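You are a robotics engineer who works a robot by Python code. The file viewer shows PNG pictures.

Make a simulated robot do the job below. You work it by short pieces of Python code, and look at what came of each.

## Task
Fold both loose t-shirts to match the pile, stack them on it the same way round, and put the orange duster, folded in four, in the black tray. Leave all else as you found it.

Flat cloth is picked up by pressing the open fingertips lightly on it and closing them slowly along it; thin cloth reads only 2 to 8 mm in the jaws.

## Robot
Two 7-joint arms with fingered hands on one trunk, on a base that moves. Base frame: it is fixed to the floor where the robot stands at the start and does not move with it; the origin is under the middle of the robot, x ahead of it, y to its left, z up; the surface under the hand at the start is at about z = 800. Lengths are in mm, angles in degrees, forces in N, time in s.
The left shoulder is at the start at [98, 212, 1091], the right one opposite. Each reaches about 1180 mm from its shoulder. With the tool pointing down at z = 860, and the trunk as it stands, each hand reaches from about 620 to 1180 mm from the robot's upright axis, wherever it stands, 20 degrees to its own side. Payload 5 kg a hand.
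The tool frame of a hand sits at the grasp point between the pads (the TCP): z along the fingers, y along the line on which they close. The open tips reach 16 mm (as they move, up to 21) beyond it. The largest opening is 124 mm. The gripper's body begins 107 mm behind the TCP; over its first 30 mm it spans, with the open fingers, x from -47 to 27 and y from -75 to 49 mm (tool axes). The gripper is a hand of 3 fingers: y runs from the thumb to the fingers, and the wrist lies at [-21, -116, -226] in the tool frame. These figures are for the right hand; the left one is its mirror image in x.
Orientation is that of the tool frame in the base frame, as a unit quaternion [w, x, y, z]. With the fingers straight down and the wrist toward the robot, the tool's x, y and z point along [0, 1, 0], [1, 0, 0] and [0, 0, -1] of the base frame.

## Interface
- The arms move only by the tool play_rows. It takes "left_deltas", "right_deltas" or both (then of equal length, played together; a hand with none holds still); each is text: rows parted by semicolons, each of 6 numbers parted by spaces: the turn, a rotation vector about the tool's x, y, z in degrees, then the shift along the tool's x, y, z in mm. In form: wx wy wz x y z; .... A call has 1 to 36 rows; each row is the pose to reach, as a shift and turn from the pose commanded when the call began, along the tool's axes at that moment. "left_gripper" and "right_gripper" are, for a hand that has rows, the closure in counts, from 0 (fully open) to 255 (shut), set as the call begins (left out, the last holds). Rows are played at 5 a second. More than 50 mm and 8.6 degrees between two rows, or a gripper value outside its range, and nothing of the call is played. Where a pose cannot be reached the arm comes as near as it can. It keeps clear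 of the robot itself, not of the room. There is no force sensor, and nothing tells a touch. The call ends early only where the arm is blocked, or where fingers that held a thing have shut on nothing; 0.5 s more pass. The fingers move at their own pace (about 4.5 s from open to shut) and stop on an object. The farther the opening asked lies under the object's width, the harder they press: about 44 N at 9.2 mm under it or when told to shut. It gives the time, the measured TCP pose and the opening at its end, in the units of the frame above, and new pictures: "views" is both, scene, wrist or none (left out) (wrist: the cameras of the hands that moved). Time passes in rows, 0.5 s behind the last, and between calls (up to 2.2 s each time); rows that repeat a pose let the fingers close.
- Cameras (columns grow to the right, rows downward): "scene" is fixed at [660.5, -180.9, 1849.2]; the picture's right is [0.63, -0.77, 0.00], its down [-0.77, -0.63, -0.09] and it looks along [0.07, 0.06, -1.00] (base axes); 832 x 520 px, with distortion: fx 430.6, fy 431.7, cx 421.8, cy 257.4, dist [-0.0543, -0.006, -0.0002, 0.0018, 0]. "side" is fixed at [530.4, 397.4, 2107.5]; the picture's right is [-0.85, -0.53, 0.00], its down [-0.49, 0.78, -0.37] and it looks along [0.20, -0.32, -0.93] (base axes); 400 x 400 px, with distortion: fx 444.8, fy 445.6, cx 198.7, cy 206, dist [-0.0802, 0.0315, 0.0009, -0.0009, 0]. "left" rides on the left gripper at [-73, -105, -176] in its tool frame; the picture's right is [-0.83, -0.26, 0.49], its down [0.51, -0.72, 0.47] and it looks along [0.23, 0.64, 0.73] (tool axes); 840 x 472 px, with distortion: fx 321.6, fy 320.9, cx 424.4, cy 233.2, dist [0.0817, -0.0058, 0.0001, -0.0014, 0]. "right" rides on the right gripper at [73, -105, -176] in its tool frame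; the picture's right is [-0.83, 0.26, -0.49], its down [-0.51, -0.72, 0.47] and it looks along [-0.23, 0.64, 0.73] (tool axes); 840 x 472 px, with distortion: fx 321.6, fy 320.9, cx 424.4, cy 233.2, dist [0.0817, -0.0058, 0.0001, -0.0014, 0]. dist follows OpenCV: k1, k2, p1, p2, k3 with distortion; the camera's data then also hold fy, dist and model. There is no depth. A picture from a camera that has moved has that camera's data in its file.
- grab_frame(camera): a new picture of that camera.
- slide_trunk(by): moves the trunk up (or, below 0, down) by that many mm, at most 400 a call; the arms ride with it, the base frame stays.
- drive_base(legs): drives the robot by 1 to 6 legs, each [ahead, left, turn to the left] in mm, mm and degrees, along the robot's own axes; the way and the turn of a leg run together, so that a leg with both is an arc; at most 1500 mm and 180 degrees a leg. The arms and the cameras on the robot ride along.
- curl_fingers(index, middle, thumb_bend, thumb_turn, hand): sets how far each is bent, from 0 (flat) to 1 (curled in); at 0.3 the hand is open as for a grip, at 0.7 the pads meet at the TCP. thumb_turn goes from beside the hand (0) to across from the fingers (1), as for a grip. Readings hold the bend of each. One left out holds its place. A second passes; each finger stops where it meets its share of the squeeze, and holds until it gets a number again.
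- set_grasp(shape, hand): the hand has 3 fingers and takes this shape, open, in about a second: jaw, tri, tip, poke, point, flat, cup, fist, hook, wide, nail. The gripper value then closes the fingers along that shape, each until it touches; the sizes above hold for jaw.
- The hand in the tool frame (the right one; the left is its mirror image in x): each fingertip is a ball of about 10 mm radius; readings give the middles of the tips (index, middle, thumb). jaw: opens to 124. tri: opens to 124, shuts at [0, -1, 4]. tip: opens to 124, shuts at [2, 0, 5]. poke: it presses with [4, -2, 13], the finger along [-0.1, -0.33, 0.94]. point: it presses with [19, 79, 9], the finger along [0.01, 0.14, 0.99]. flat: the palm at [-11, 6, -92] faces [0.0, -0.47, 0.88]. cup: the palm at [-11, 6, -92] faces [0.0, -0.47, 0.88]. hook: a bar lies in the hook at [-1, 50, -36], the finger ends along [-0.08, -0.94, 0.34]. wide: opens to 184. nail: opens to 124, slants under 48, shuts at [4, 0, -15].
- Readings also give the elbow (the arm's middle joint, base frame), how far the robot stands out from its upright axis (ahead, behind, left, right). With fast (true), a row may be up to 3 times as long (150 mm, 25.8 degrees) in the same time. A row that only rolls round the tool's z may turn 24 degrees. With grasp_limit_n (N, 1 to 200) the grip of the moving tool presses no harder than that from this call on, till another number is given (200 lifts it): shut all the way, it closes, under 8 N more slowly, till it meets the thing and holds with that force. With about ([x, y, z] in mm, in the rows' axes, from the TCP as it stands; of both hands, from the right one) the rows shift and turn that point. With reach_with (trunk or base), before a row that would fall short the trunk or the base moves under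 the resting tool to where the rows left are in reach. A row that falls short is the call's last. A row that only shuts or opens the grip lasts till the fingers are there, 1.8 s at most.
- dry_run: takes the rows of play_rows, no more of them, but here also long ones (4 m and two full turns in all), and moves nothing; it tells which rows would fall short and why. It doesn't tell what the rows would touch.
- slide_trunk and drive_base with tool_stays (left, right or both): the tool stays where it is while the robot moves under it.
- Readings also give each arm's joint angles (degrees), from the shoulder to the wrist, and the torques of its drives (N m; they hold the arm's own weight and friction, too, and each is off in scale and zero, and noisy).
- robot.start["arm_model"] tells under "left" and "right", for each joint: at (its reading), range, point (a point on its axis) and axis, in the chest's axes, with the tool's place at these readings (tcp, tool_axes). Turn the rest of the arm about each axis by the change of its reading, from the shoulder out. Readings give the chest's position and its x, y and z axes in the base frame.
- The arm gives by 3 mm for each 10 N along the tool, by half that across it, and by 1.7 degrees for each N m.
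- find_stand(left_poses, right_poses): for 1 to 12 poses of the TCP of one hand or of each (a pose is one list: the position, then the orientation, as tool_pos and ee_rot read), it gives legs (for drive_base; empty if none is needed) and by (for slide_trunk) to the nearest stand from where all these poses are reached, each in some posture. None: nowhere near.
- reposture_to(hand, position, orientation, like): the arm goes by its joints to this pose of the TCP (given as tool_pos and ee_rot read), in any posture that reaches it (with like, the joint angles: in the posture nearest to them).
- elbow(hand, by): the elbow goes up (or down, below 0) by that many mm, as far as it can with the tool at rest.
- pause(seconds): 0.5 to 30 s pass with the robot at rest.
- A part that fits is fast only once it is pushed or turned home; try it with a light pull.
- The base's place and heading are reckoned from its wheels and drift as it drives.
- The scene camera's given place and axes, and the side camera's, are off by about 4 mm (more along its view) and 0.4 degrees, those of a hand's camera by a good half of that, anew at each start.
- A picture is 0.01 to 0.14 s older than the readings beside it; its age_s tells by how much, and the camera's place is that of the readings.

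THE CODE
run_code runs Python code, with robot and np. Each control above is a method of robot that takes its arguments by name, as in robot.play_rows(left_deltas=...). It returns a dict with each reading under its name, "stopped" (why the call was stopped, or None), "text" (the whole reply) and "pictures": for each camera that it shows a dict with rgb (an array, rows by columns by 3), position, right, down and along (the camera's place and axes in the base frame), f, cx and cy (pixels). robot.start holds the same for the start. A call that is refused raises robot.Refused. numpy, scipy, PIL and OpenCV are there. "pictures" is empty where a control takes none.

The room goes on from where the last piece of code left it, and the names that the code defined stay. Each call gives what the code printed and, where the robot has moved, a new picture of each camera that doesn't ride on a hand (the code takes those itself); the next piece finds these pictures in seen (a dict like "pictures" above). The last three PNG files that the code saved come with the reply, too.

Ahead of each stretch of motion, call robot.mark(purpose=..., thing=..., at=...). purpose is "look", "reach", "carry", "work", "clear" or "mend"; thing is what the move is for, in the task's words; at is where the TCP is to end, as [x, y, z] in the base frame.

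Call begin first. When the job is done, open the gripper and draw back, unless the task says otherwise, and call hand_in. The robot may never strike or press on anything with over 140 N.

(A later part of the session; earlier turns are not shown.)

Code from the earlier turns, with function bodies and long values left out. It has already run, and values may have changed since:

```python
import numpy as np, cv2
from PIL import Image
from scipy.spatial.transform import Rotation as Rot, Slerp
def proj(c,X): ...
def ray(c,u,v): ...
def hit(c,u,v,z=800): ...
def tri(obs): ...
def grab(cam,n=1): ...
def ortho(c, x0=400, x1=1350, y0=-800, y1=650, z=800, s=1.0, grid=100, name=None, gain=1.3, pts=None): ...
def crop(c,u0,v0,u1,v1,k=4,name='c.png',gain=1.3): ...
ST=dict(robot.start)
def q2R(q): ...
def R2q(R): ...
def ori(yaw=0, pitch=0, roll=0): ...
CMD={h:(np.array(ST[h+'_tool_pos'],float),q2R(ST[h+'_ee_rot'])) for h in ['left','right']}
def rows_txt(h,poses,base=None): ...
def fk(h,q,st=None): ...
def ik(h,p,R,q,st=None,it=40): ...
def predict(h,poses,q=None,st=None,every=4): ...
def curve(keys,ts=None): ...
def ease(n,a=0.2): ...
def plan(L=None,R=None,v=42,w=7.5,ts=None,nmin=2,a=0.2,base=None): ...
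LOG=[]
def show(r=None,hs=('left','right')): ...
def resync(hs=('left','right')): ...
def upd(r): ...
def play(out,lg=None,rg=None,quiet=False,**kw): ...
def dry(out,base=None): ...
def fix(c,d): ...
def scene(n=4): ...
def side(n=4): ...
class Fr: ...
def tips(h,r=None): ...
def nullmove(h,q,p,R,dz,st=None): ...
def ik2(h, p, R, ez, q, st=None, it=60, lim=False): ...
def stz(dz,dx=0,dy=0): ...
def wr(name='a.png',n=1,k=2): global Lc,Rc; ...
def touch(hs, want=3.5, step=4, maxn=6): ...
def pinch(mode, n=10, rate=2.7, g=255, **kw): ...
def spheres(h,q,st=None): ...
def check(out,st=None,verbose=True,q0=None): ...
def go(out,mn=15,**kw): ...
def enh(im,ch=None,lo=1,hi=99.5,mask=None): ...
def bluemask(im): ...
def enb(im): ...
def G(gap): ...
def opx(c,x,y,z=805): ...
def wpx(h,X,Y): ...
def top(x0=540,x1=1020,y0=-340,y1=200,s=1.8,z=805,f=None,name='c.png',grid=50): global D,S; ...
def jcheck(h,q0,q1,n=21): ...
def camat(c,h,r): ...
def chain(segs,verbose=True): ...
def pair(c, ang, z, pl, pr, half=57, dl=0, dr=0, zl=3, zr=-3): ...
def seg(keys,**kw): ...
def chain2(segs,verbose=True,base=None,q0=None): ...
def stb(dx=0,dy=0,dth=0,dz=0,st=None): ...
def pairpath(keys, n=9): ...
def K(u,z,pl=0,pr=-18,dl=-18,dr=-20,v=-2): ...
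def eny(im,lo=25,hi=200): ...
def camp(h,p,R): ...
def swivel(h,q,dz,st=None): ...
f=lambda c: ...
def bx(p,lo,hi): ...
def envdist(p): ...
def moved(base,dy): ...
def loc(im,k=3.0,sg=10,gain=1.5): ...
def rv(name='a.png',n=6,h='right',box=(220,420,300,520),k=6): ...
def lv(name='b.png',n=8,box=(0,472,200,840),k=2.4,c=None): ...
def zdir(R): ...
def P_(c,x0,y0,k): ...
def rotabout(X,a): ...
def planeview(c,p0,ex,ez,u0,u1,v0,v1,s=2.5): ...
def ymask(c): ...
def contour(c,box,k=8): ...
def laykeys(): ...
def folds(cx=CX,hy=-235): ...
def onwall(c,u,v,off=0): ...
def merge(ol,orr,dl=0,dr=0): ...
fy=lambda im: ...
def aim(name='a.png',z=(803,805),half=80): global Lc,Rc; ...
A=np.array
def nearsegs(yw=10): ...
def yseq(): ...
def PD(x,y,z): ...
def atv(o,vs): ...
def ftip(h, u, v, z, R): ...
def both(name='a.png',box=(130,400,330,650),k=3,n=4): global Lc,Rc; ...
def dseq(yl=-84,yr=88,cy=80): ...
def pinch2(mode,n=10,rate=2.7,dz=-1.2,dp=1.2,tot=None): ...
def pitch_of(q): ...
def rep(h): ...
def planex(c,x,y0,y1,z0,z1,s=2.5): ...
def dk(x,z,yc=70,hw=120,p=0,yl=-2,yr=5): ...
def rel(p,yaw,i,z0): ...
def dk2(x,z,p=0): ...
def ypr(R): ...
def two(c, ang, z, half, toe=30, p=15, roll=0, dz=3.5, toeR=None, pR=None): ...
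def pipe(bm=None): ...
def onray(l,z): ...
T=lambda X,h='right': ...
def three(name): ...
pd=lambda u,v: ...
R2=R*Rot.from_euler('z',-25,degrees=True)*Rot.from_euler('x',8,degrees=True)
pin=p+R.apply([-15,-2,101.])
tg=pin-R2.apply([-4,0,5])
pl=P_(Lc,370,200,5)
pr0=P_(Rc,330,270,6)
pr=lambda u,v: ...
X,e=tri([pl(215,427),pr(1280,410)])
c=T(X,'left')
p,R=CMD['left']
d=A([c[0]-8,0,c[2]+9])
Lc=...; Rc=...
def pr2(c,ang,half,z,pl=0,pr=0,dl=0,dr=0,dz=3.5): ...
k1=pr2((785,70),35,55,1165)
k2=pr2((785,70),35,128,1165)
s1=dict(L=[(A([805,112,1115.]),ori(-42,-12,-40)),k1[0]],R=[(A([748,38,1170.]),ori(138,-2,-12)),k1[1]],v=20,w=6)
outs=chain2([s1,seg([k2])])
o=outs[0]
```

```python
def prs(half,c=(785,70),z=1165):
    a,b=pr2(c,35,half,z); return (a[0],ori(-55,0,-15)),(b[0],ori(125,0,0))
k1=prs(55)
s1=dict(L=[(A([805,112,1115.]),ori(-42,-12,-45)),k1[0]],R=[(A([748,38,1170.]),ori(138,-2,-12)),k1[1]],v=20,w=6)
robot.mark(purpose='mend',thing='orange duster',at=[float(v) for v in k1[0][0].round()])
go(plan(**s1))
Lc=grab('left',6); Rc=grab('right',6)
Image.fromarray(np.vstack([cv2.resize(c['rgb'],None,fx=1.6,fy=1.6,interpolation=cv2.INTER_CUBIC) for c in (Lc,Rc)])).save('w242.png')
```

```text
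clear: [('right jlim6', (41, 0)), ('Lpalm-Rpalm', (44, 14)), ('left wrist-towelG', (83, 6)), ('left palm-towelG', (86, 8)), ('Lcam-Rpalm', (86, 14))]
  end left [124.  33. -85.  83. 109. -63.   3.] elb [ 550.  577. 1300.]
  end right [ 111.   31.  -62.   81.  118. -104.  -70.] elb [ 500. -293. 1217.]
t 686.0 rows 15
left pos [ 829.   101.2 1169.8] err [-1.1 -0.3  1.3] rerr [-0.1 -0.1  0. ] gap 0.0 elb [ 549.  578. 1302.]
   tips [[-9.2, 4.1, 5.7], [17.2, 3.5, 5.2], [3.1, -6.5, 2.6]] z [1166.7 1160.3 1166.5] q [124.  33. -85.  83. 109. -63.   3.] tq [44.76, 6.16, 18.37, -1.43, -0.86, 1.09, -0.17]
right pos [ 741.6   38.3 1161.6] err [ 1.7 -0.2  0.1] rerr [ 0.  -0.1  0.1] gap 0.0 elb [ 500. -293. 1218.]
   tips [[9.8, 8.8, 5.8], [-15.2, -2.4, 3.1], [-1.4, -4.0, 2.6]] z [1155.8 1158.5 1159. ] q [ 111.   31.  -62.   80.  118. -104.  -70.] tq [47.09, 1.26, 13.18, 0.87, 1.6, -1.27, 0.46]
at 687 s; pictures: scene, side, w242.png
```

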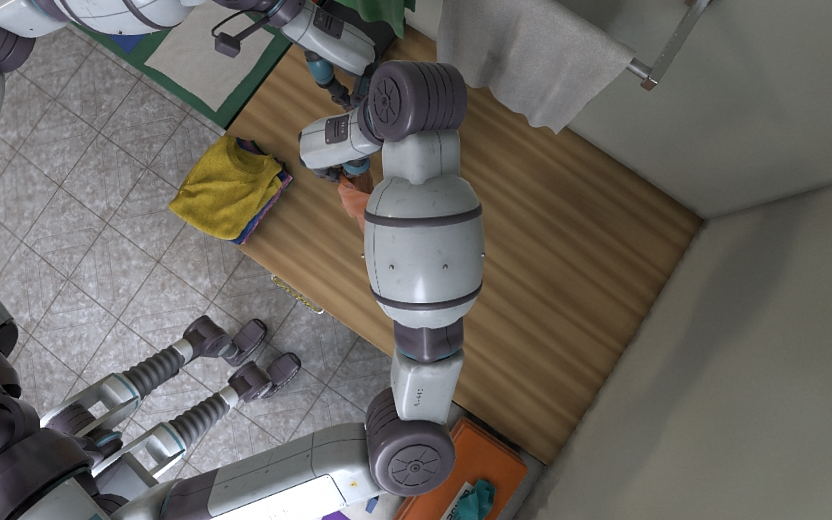

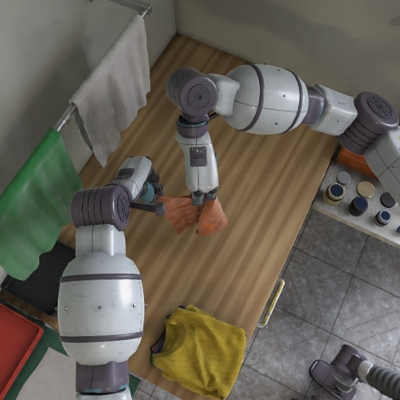

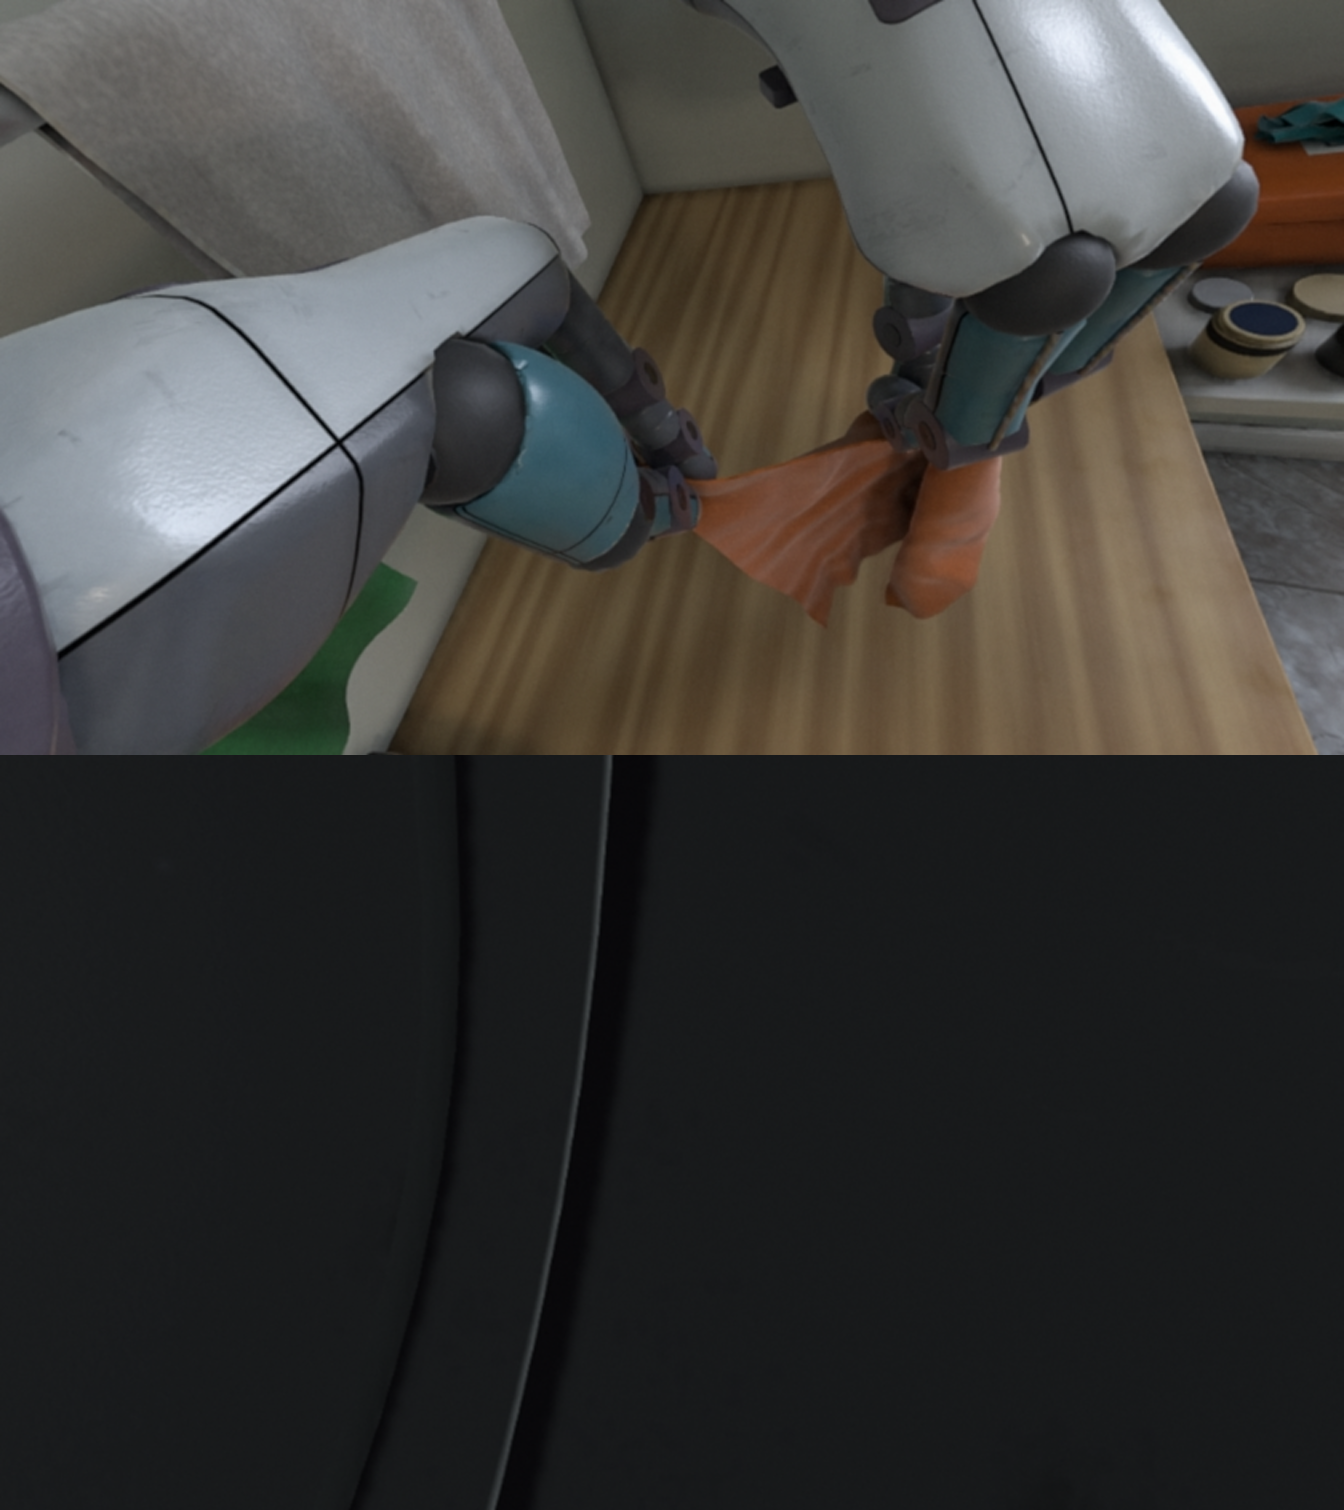

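```python
def camgap(h,q,st=None):
    sp=spheres(h,q,st); cam=[s for s in sp if s[0]=='cam'][0][1]
    return min(np.linalg.norm(cam-c)-r for n,c,r in sp if n=='fore')
for r in LOG[-7:]: print(round(r['clock']),np.round(r['right_joint angles']),round(camgap('right',r['right_joint angles'],r)),r['right_joint torques'][4:])
print([ (round(r['clock']),round(camgap(h,r[h+'_joint angles'],r))) for r in LOG for h in ('left','right') if camgap(h,r[h+'_joint angles'],r)<45])
q=A(ST['right_joint angles'])
for dz in (60,120,180):
    q2=swivel('right',q,dz); print(dz,q2.round(),fk('right',q2)[2][3].round(),round(camgap('right',q2)))
for RR in (ori(110,0,-20),ori(100,15,-20),ori(100,0,0),ori(115,20,-25)):
    q2,e,pts=ik('right',CMD['right'][0],RR,q); print(ypr(RR),q2.round(),pts[3].round(),round(camgap('right',q2)))
```

```text
658 [109.  44. -59.  83. 129. -60.  16.] 90 [1.4, 1.32, 0.01]
660 [109.  44. -59.  83. 129. -59.  16.] 89 [1.51, 1.2, -0.04]
667 [113.  35. -52.  74. 122. -80. -39.] 18 [1.53, 0.92, 0.16]
675 [ 108.   33.  -55.   83.  119. -105. -103.] -10 [1.36, 0.05, 0.11]
679 [ 107.   33.  -55.   83.  119. -105. -103.] -10 [1.32, 0.19, 0.08]
681 [ 107.   33.  -55.   83.  119. -105. -103.] -10 [1.22, 0.17, 0.06]
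686 [ 111.   31.  -62.   80.  118. -104.  -70.] -37 [1.6, -1.27, 0.46]
[(139, -15), (140, -15), (142, -11), (143, -11), (144, -11), (146, -11), (148, -13), (152, -4), (154, 44), (154, 2), (157, 39), (157, 2), (161, 21), (161, -3), (162, 21), (162, 5), (164, 18), (164, 20), (166, 21), (166, 23), (168, 22), (168, 25), (170, 21), (170, 23), (176, 19), (176, 28), (179, -5), (179, 3), (186, -4), (190, -12), (193, -2), (194, -1), (196, -1), (198, -5), (206, 7), (208, 7), (208, 37), (210, 7), (210, 37), (215, 7), (217, 7), (220, 7), (224, 7), (225, 7), (231, 7), (239, 11), (241, 10), (246, 10), (277, 3), (278, 3), (282, 9), (286, 35), (286, 30), (287, 35), (287, 30), (291, -1), (296, -26), (298, -27), (362, 41), (363, 38), (389, -3), (391, 9), (392, 10), (392, 10), (394, 4), (396, -8), (401, 37), (401, -1), (410, 33), (410, 4), (414, 22), (414, 8), (415, 23), (415, 8), (416, 23), (416, 8), (416, 23), (416, 8), (419, 23), (419, 10), (421, 20), (421, 12), (429, -2), (434, -13), (443, -3), (451, -8), (456, 30), (458, 27), (461, 31), (468, 31), (473, 31), (477, 32), (479, 32), (481, 33), (482, 33), (482, 33), (483, 33), (485, 34), (486, 33), (490, 35), (490, 35), (491, 35), (493, 36), (495, 35), (498, 32), (499, 32), (500, 32), (500, 32), (501, 32), (503, 32), (505, 32), (507, 32), (508, 32), (511, 32), (565, 35), (566, 35), (567, 35), (567, 35), (573, 35), (575, 35), (580, 35), (583, 35), (667, 18), (675, -10), (679, -10), (681, -10), (686, -37)]
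60 [121.  34. -78.  80. 128. -97. -75.] [ 488. -310. 1278.] -29
120 [130.  34. -94.  80. 137. -90. -81.] [ 476. -313. 1338.] -19
180 [ 140.   33. -110.   80.  147.  -85.  -88.] [ 465. -302. 1398.] -9
[110   0 -20] [104.  41. -54.  99. 107. -83. -63.] [ 443. -363. 1176.] -5
[100  15 -20] [ 97.  45. -49. 101. 111. -71. -57.] [ 409. -389. 1142.] 15
[100   0   0] [109.  36. -60.  89. 112. -91. -48.] [ 472. -332. 1205.] -4
[115  20 -25] [ 93.  42. -45.  95. 121. -77. -74.] [ 418. -373. 1118.] 1
at 687 s; pictures: none, as the robot has not moved
```

```python
def prs(half,c=(757,75),z=1165,ang=20):
    a,b=pr2(c,ang,half,z); return (a[0],ori(ang-90,0,-10)),(b[0],ori(ang+80,14,-18))
outs=chain2([seg([prs(55)]),seg([prs(128)])]); print(camgap('right',chain2.q['right']))
o=outs[0]; print([round(np.linalg.norm(a[0]-b[0])) for a,b in zip(o['left'],o['right'])])
robot.mark(purpose='mend',thing='orange duster',at=[809,94,1168])
go(plan(**seg([prs(55.5)],w=6)))
Lc=grab('left',6); Rc=grab('right',6)
Image.fromarray(np.hstack([loc(cv2.resize(Lc['rgb'][220:440,400:680],None,fx=3.5,fy=3.5,interpolation=cv2.INTER_CUBIC),1,25,1.5),loc(cv2.resize(Rc['rgb'][200:420,180:480],None,fx=3.5,fy=3.5,interpolation=cv2.INTER_CUBIC),1,25,1.4)])).save('b243.png')
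```

```text
clear: [('Lpalm-Rpalm', (48, 0)), ('right jlim6', (55, 0)), ('right elbow-rrail', (82, 5)), ('Lcam-Rpalm', (89, 0)), ('left palm-towelG', (104, 0))]
  end left [123.  31. -83.  83. 112. -67. -12.] elb [ 556.  563. 1297.]
  end right [ 98.  46. -51. 106. 110. -71. -52.] elb [ 405. -395. 1148.]
clear: [('right elbow-rrail', (45, 1)), ('left palm-towelG', (55, 1)), ('left wrist-towelG', (58, 1)), ('left wrist-rail', (69, 1)), ('left palm-rail', (69, 1))]
  end left [123.  27. -82.  69. 114. -72. -22.] elb [ 569.  533. 1293.]
  end right [ 95.  54. -48. 116. 113. -69. -49.] elb [ 353. -436. 1150.]
23.06006047968657
[110, 109, 109, 109, 110, 110]
clear: [('Lpalm-Rpalm', (47, 0)), ('right jlim6', (53, 0)), ('right elbow-rrail', (81, 6)), ('Lcam-Rpalm', (88, 0)), ('left palm-towelG', (104, 0))]
  end left [123.  31. -83.  83. 112. -67. -12.] elb [ 557.  563. 1297.]
  end right [ 98.  46. -51. 106. 110. -70. -52.] elb [ 405. -395. 1149.]
t 689.0 rows 7
left pos [ 808.7   94.9 1169.8] err [-0.5  0.9  1.3] rerr [ 0. -0. -0.] gap 0.0 elb [ 556.  564. 1299.]
   tips [[-9.2, 4.1, 5.7], [17.2, 3.5, 5.2], [3.1, -6.5, 2.6]] z [1165.8 1161.7 1166.7] q [124.  31. -83.  83. 112. -67. -12.] tq [43.7, 4.76, 18.49, 0.98, -0.02, 1.1, 0.04]
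right pos [ 706.1   55.5 1161.2] err [ 1.3 -0.5 -0.3] rerr [ 0.2 -0.1 -0.1] gap 0.0 elb [ 403. -400. 1160.]
   tips [[10.7, 10.1, 6.3], [-15.2, -2.4, 3.1], [0.2, -3.6, 3.2]] z [1154.6 1162.3 1157.3] q [100.  47. -54. 106. 112. -69. -53.] tq [38.22, 3.34, 13.96, -0.2, 1.56, 0.78, 0.23]
at 691 s; pictures: scene, side
```

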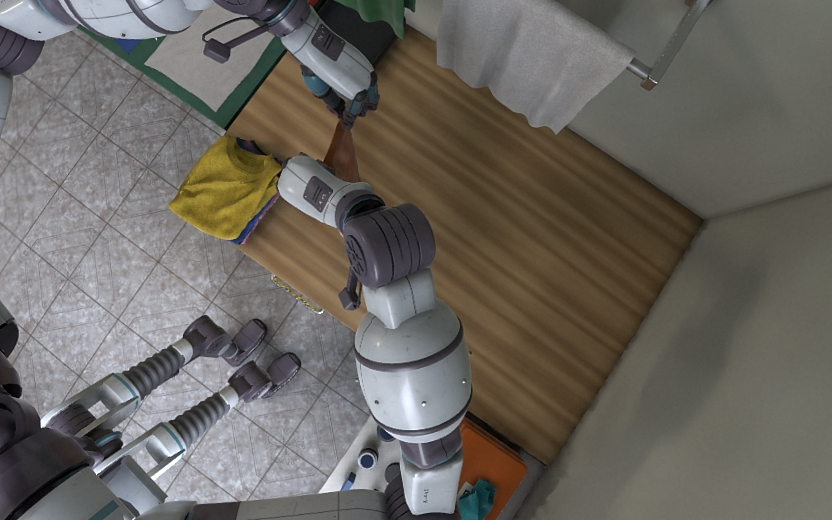

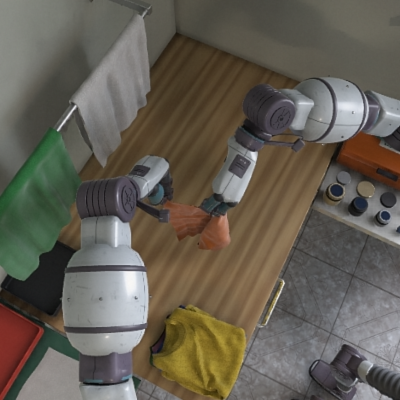

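View /workdir/runs/start0/b243.png

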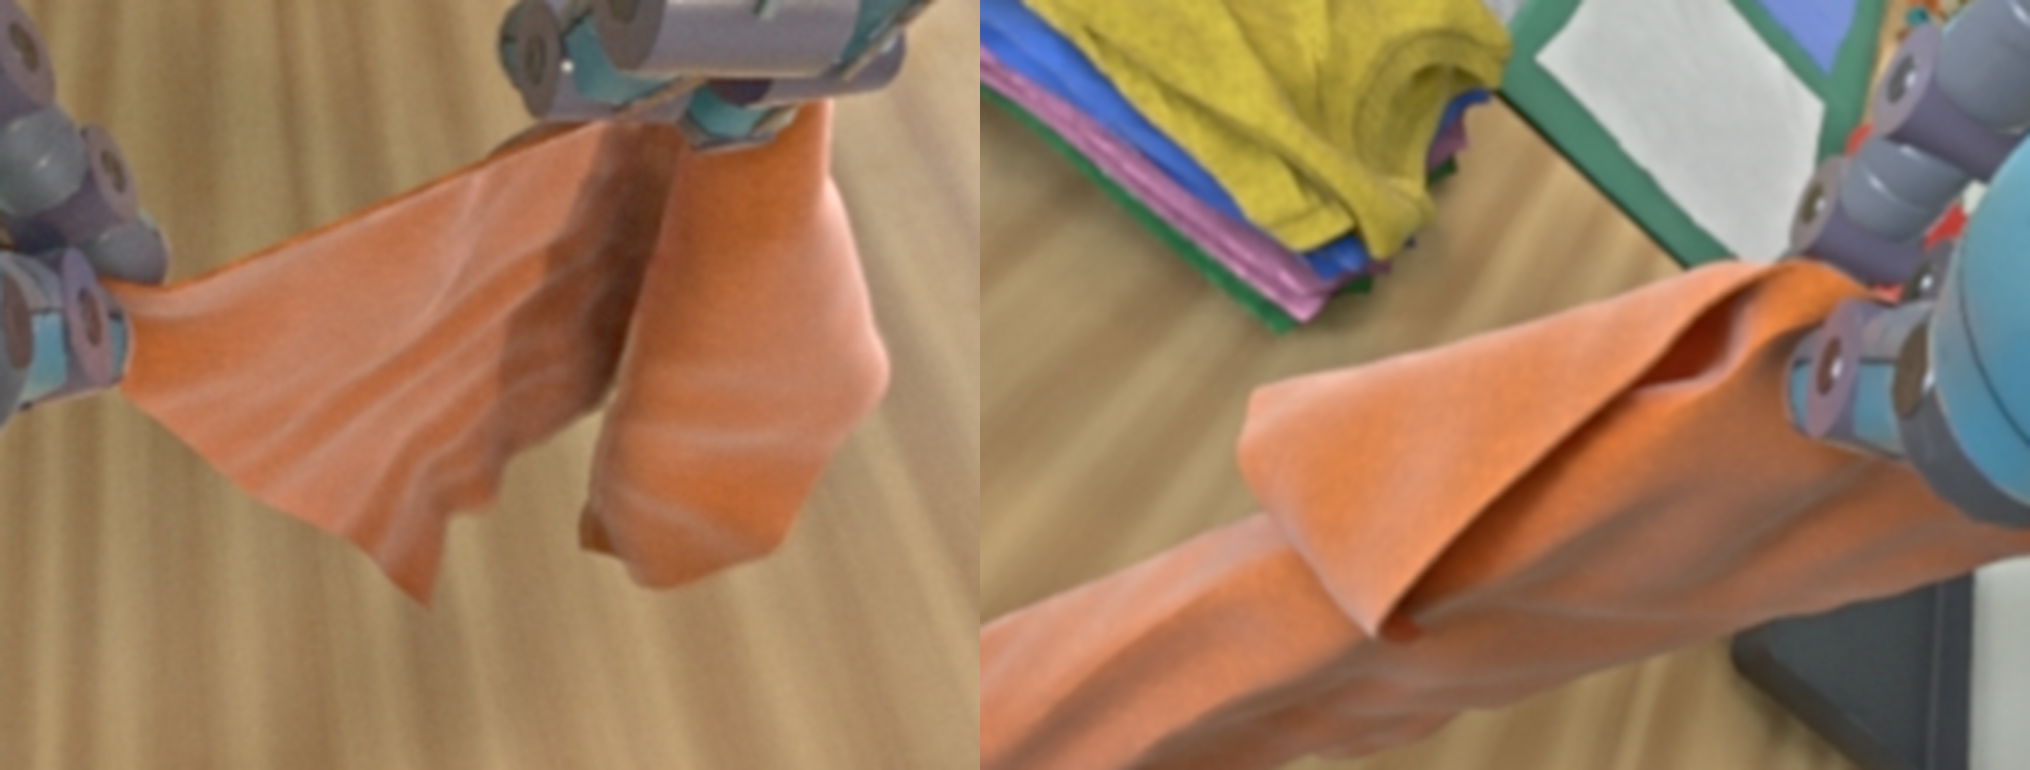

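```python
p,R=CMD['right']; dd=-A([np.cos(np.radians(20)),np.sin(np.radians(20)),0])
robot.mark(purpose='mend',thing='orange duster',at=[float(v) for v in (p+dd*25).round()])
play({'right':[(p,R)]*3+[(p+dd*4.2*(i+1),R) for i in range(6)]},grasp_limit_n=3)
rep('left')
Lc=grab('left',4); Rc=grab('right',4)
Image.fromarray(np.hstack([loc(cv2.resize(Lc['rgb'][200:420,400:700],None,fx=3.3,fy=3.3,interpolation=cv2.INTER_CUBIC),1,25,1.5),loc(cv2.resize(Rc['rgb'][200:420,180:480],None,fx=3.3,fy=3.3,interpolation=cv2.INTER_CUBIC),1,25,1.4)])).save('b244.png'); print(ST['left_fingertips'],ST['left_tool_pos'])
```

```text
t 693.0 rows 9
right pos [ 683.4   46.5 1161.5] err [ 2.2 -0.9  0. ] rerr [ 0.1 -0.3 -0. ] gap 0.0 elb [ 386. -415. 1159.]
   tips [[9.4, 11.3, 6.9], [-15.1, -0.2, 3.2], [0.4, -6.5, 3.8]] z [1155.  1163.1 1156.3] q [ 99.  50. -52. 110. 112. -68. -52.] tq [35.63, 3.9, 13.74, 1.43, 2.38, -0.24, 0.45]
left z 1169.7 lag 1.2 pitch (np.float64(0.05), np.float64(-10.26)) cmd 0.0 tips [[-9.2, 4.1, 5.7], [16.9, 1.9, 4.8], [3.1, -6.5, 2.6]] [0.7, 0.71, 0.7, 1.0]
[[-9.2, 4.1, 5.7], [16.9, 1.9, 4.8], [3.1, -6.5, 2.6]] [806.9, 94.2, 1169.7]
at 697 s; pictures: scene, side, b244.png
```

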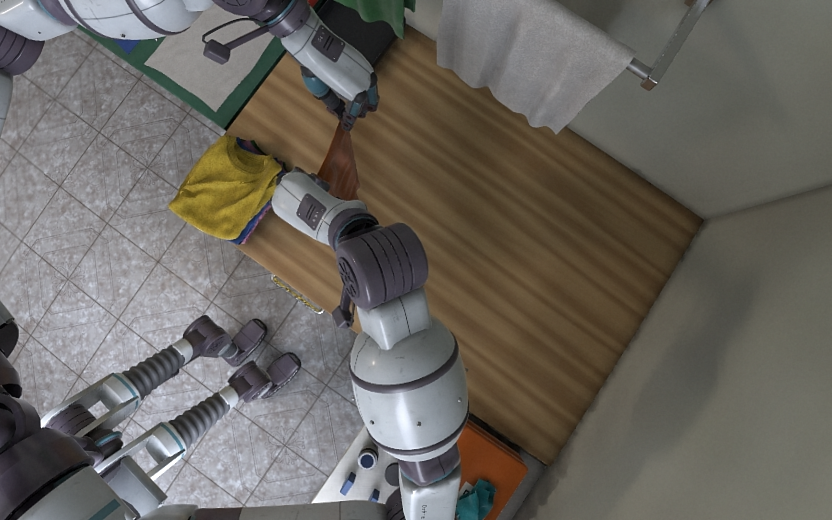

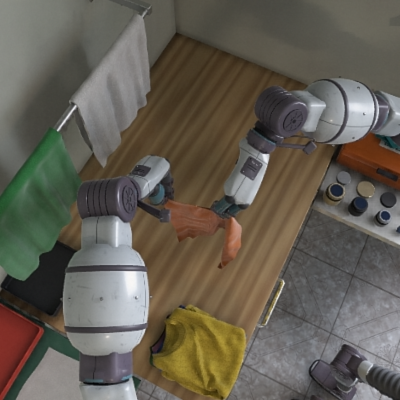

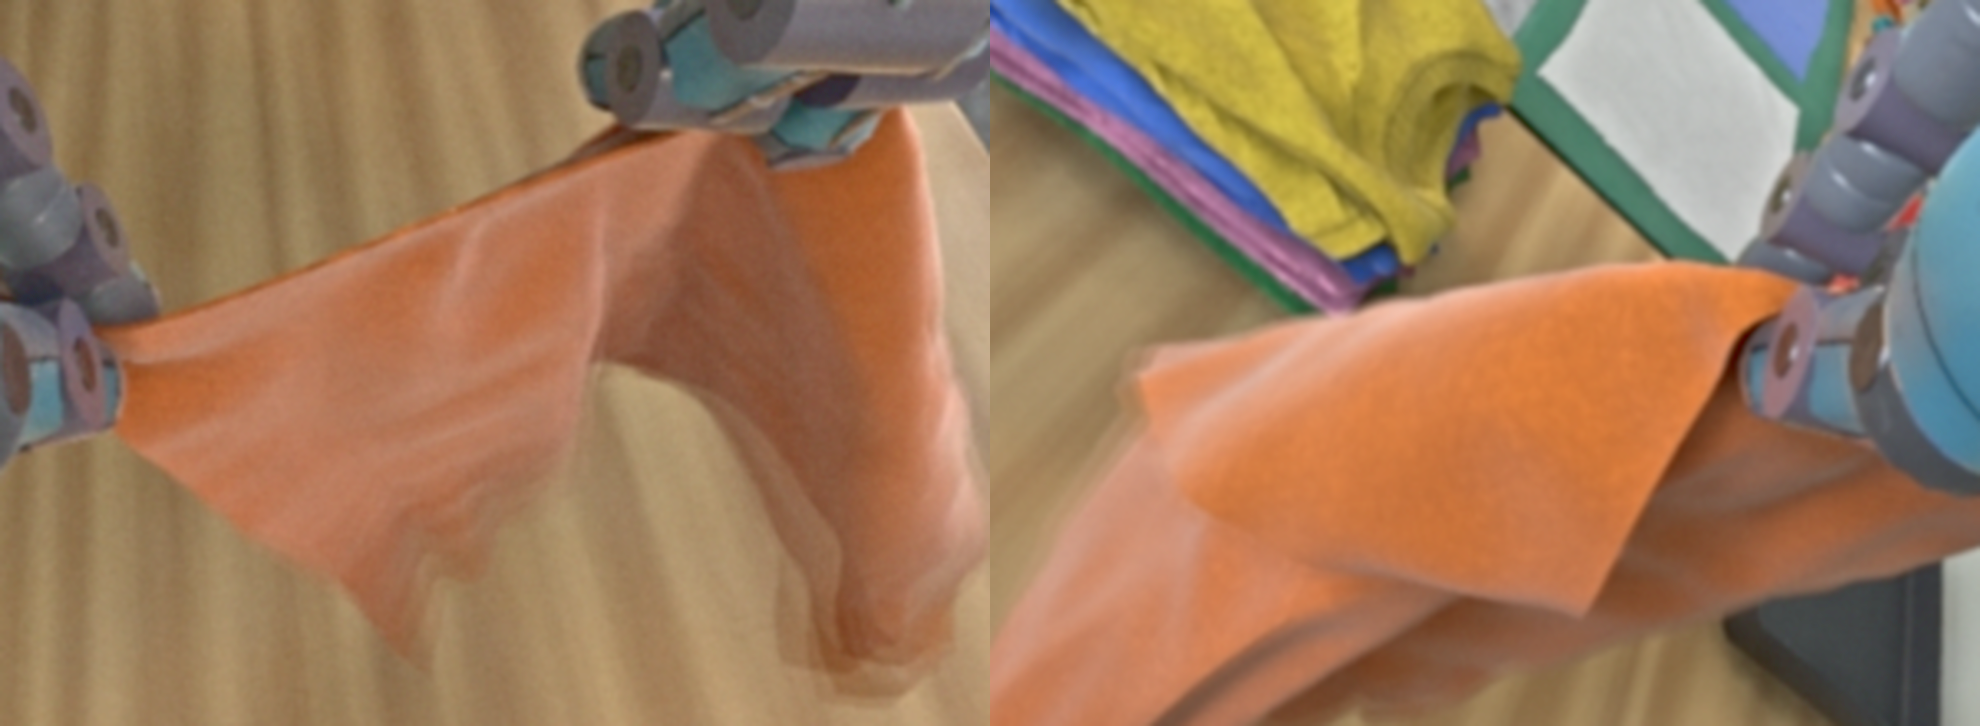

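```python
p,R=CMD['right']; pl_,Rl=CMD['left']
play({'right':[(p+dd*3*(i+1),R) for i in range(3)]},grasp_limit_n=2,quiet=True)
p,R=CMD['right']
o={'right':[(p+dd*1.5*(i+1),R) for i in range(9)],'left':[(pl_-dd*4.2*(i+1),Rl) for i in range(9)]}
go(o)
print(np.linalg.norm(A(ST['left_tool_pos'])-ST['right_tool_pos']))
Lc=grab('left',1); Rc=grab('right',1); D=side()
Image.fromarray(np.hstack([loc(cv2.resize(Lc['rgb'][180:420,400:720],None,fx=3,fy=3,interpolation=cv2.INTER_CUBIC),1,25,1.5),loc(cv2.resize(Rc['rgb'][190:430,180:480],None,fx=3,fy=3,interpolation=cv2.INTER_CUBIC),1,25,1.4)])).save('b245.png')
```

```text
clear: [('right elbow-rrail', (49, 8)), ('left wrist-towelG', (89, 8)), ('left palm-towelG', (90, 8)), ('left wrist-rail', (101, 8)), ('left palm-rail', (102, 8))]
  end right [ 98.  52. -52. 113. 113. -68. -51.] elb [ 369. -427. 1159.]
  end left [123.  29. -82.  76. 113. -69. -17.] elb [ 562.  550. 1295.]
t 701.0 rows 9
right pos [ 662.5   39.5 1161.4] err [ 2.5 -0.2 -0.1] rerr [ 0.1 -0.3 -0. ] gap 0.0 elb [ 369. -428. 1162.]
   tips [[9.4, 10.5, 6.9], [-15.1, -0.2, 3.2], [0.4, -6.5, 3.8]] z [1154.7 1163.  1156.2] q [ 98.  52. -52. 113. 113. -67. -51.] tq [33.91, 4.78, 12.91, 0.54, 2.03, -0.25, 0.53]
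left pos [ 842.8  106.5 1169.3] err [-1.9 -0.4  0.8] rerr [ 0.1 -0.2  0.1] gap 0.0 elb [ 562.  550. 1293.]
   tips [[-9.2, 4.1, 5.7], [16.9, 1.9, 4.8], [3.1, -6.5, 2.6]] z [1165.3 1161.6 1166.2] q [123.  30. -82.  76. 113. -70. -17.] tq [46.35, 7.16, 18.45, -0.18, -0.9, 1.45, -0.23]
192.50844137335895
at 704 s; pictures: scene, side, b245.png
```

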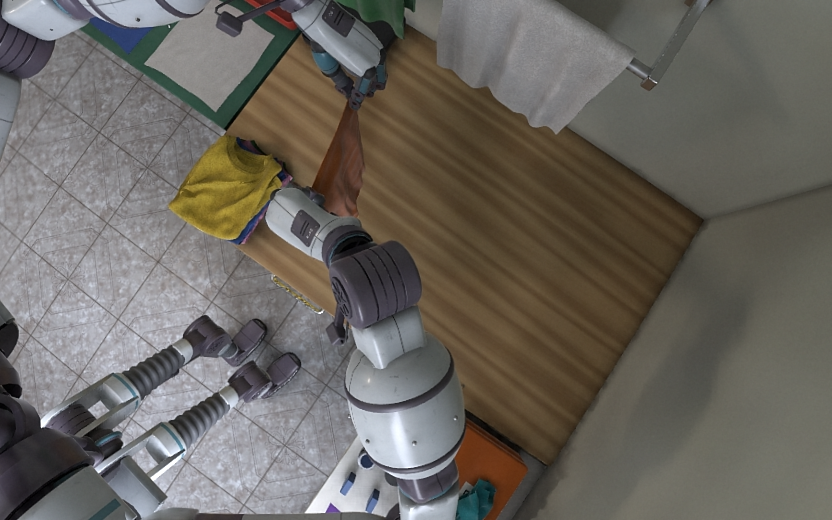

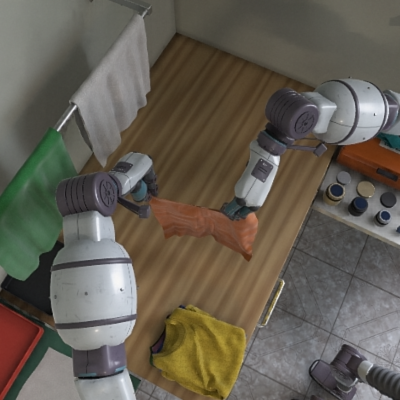

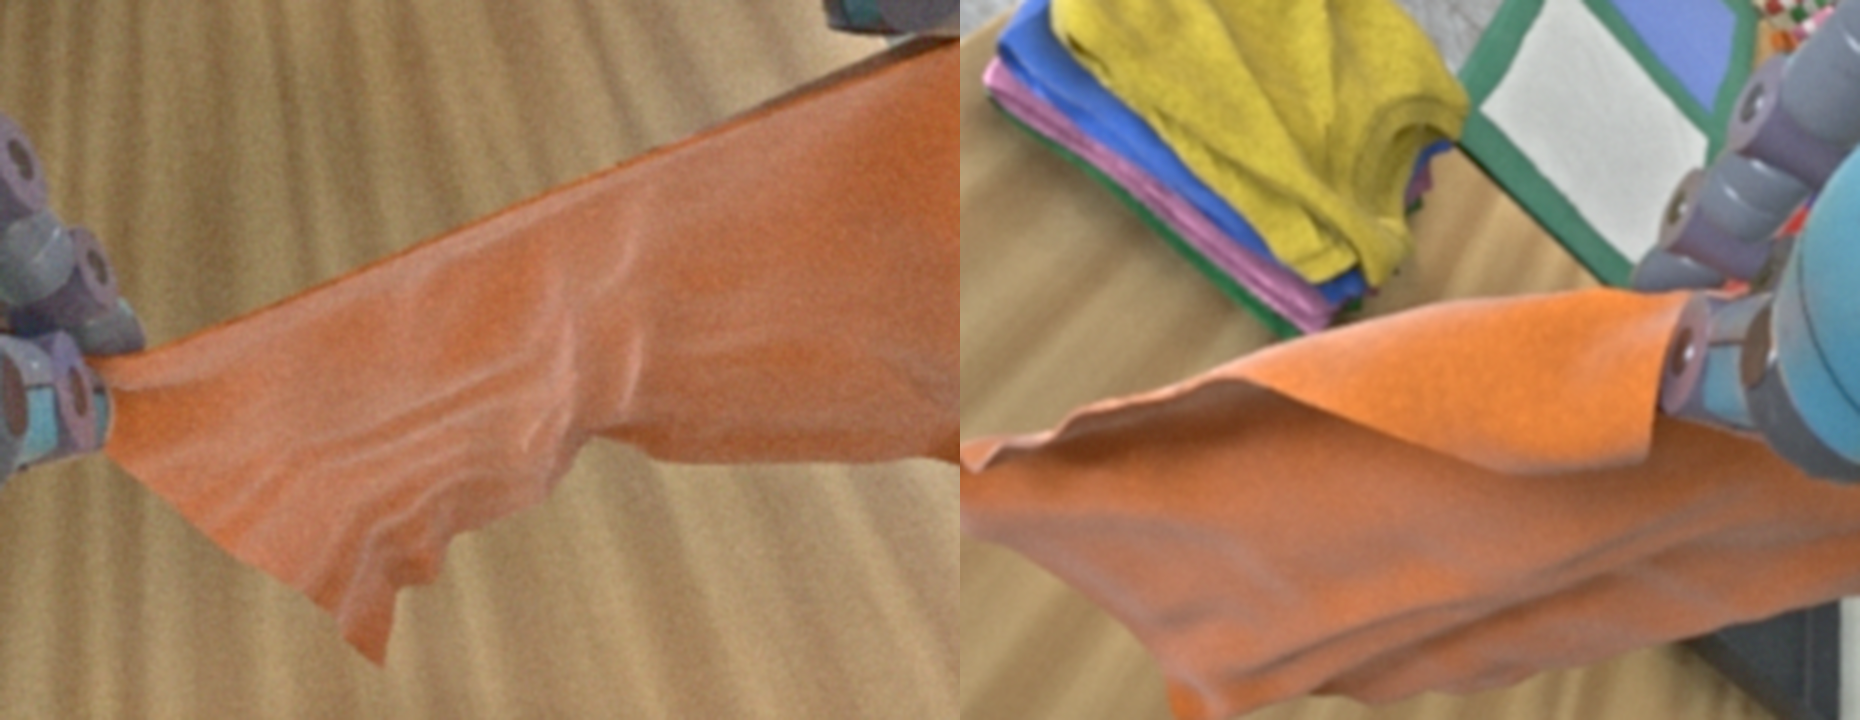

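```python
Lc=grab('left',1); Rc=grab('right',1); D=side()
Image.fromarray(np.hstack([loc(cv2.resize(D['rgb'][180:270,200:280],None,fx=10,fy=10,interpolation=cv2.INTER_CUBIC),2,40,1.4),loc(cv2.resize(Rc['rgb'][240:390,330:480],None,fx=6,fy=6,interpolation=cv2.INTER_CUBIC),1,25,1.4)])).save('b246.png')
Image.fromarray(loc(cv2.resize(Lc['rgb'][100:420,600:840],None,fx=3,fy=3,interpolation=cv2.INTER_CUBIC),1,25,1.4)).save('l246.png')
c,u,v=P_(Rc,180,190,3)(1648-960,457); d=ray(c,u,v)
for t in range(150,240,10):
    X=c['position']+d*t; print(X.round(),T(X),round(np.linalg.norm(T(X)-A([3,0,5]))),((proj(D,X)-[200,180]+.5)*10).round())
```

```text
[ 638.  -23. 1186.] [ 19. -50. -46.] 73 [557.  90.]
[ 643.  -17. 1180.] [ 16. -47. -38.] 65 [522. 112.]
[ 648.  -11. 1174.] [ 12. -43. -29.] 56 [487. 133.]
[ 653.   -5. 1168.] [  9. -40. -20.] 48 [452. 154.]
[ 658.    2. 1162.] [  5. -36. -12.] 40 [418. 174.]
[ 663.    8. 1156.] [  2. -32.  -3.] 33 [383. 195.]
[ 668.   14. 1150.] [ -2. -29.   6.] 29 [349. 215.]
[ 673.   20. 1144.] [ -5. -25.  14.] 28 [316. 236.]
[ 678.   26. 1138.] [ -9. -21.  23.] 30 [282. 256.]
at 705 s; pictures: b246.png, l246.png
```

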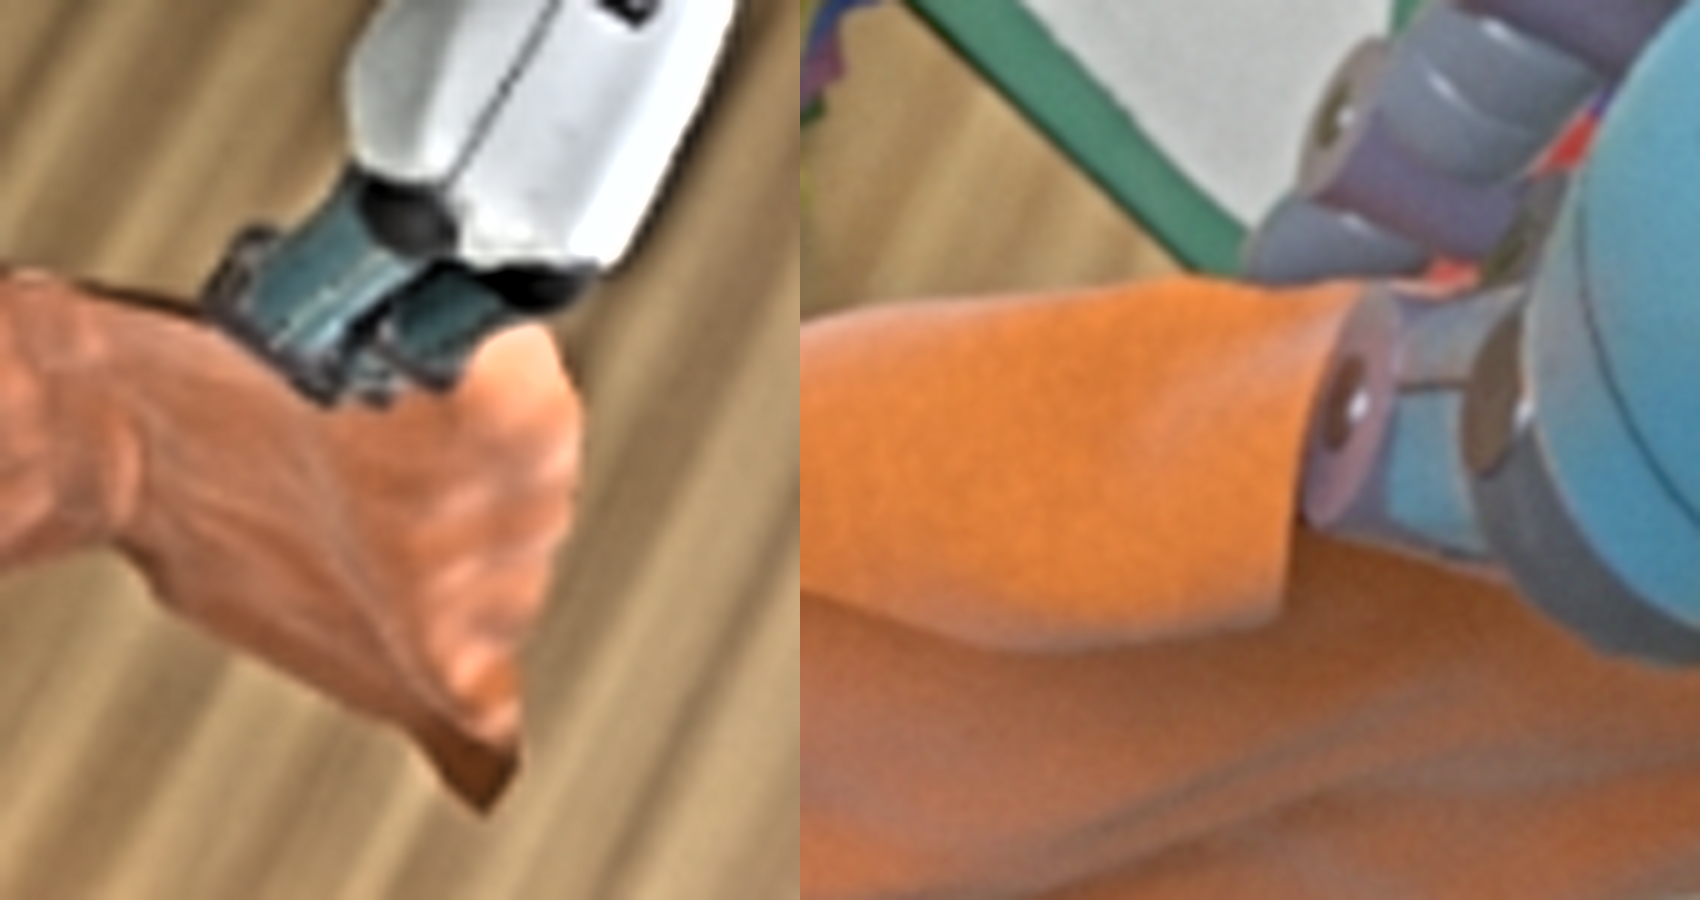

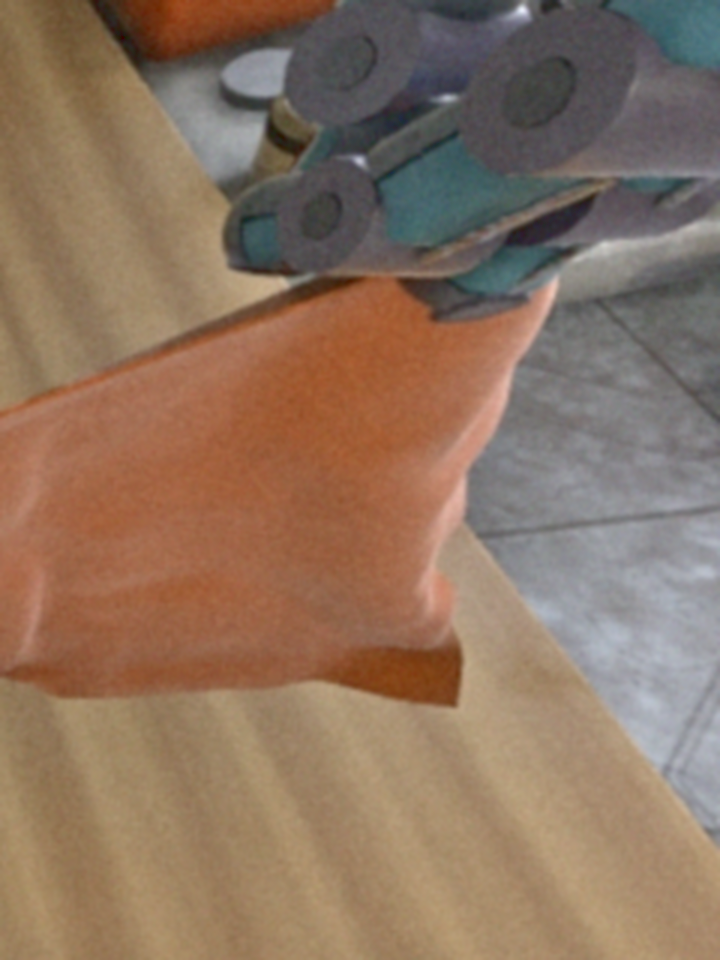

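```python
p,R=CMD['right']; pl_,Rl=CMD['left']
o={'right':[(p+dd*1.0*(i+1),R) for i in range(8)],'left':[(pl_-dd*3.5*(i+1),Rl) for i in range(8)]}
go(o)
print(np.linalg.norm(A(ST['left_tool_pos'])-ST['right_tool_pos']))
Rc=grab('right',1); D=side()
Image.fromarray(np.hstack([loc(cv2.resize(D['rgb'][180:270,200:280],None,fx=10,fy=10,interpolation=cv2.INTER_CUBIC),2,40,1.4),loc(cv2.resize(Rc['rgb'][240:390,330:480],None,fx=6,fy=6,interpolation=cv2.INTER_CUBIC),1,25,1.4)])).save('b247.png')
```

```text
clear: [('right elbow-rrail', (43, 7)), ('left palm-towelG', (62, 7)), ('left wrist-towelG', (64, 7)), ('left wrist-rail', (75, 7)), ('left palm-rail', (75, 7))]
  end right [ 98.  53. -52. 114. 114. -67. -51.] elb [ 362. -433. 1163.]
  end left [123.  28. -82.  70. 114. -71. -21.] elb [ 567.  537. 1292.]
t 707.1 rows 8
right pos [ 655.    36.5 1160.6] err [ 2.5 -0.5 -0.9] rerr [ 0.1 -0.2  0. ] gap 0.0 elb [ 362. -432. 1162.]
   tips [[9.4, 10.5, 6.9], [-15.2, -0.7, 4.0], [-0.1, -6.4, 4.0]] z [1153.9 1161.4 1155.4] q [ 98.  53. -52. 114. 114. -67. -51.] tq [33.73, 5.04, 13.38, 0.95, 2.16, -0.28, 0.55]
left pos [ 869.1  116.6 1169.3] err [-1.9  0.1  0.8] rerr [-0.1 -0.3  0. ] gap 0.0 elb [ 567.  538. 1295.]
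   tips [[-9.7, 4.1, 5.3], [16.9, 1.9, 4.8], [3.1, -6.5, 2.6]] z [1165.8 1161.6 1166.2] q [123.  28. -82.  70. 114. -71. -21.] tq [46.84, 6.63, 17.99, 0.06, -1.11, 1.57, -0.33]
228.75862825257545
at 710 s; pictures: scene, side, b247.png
```

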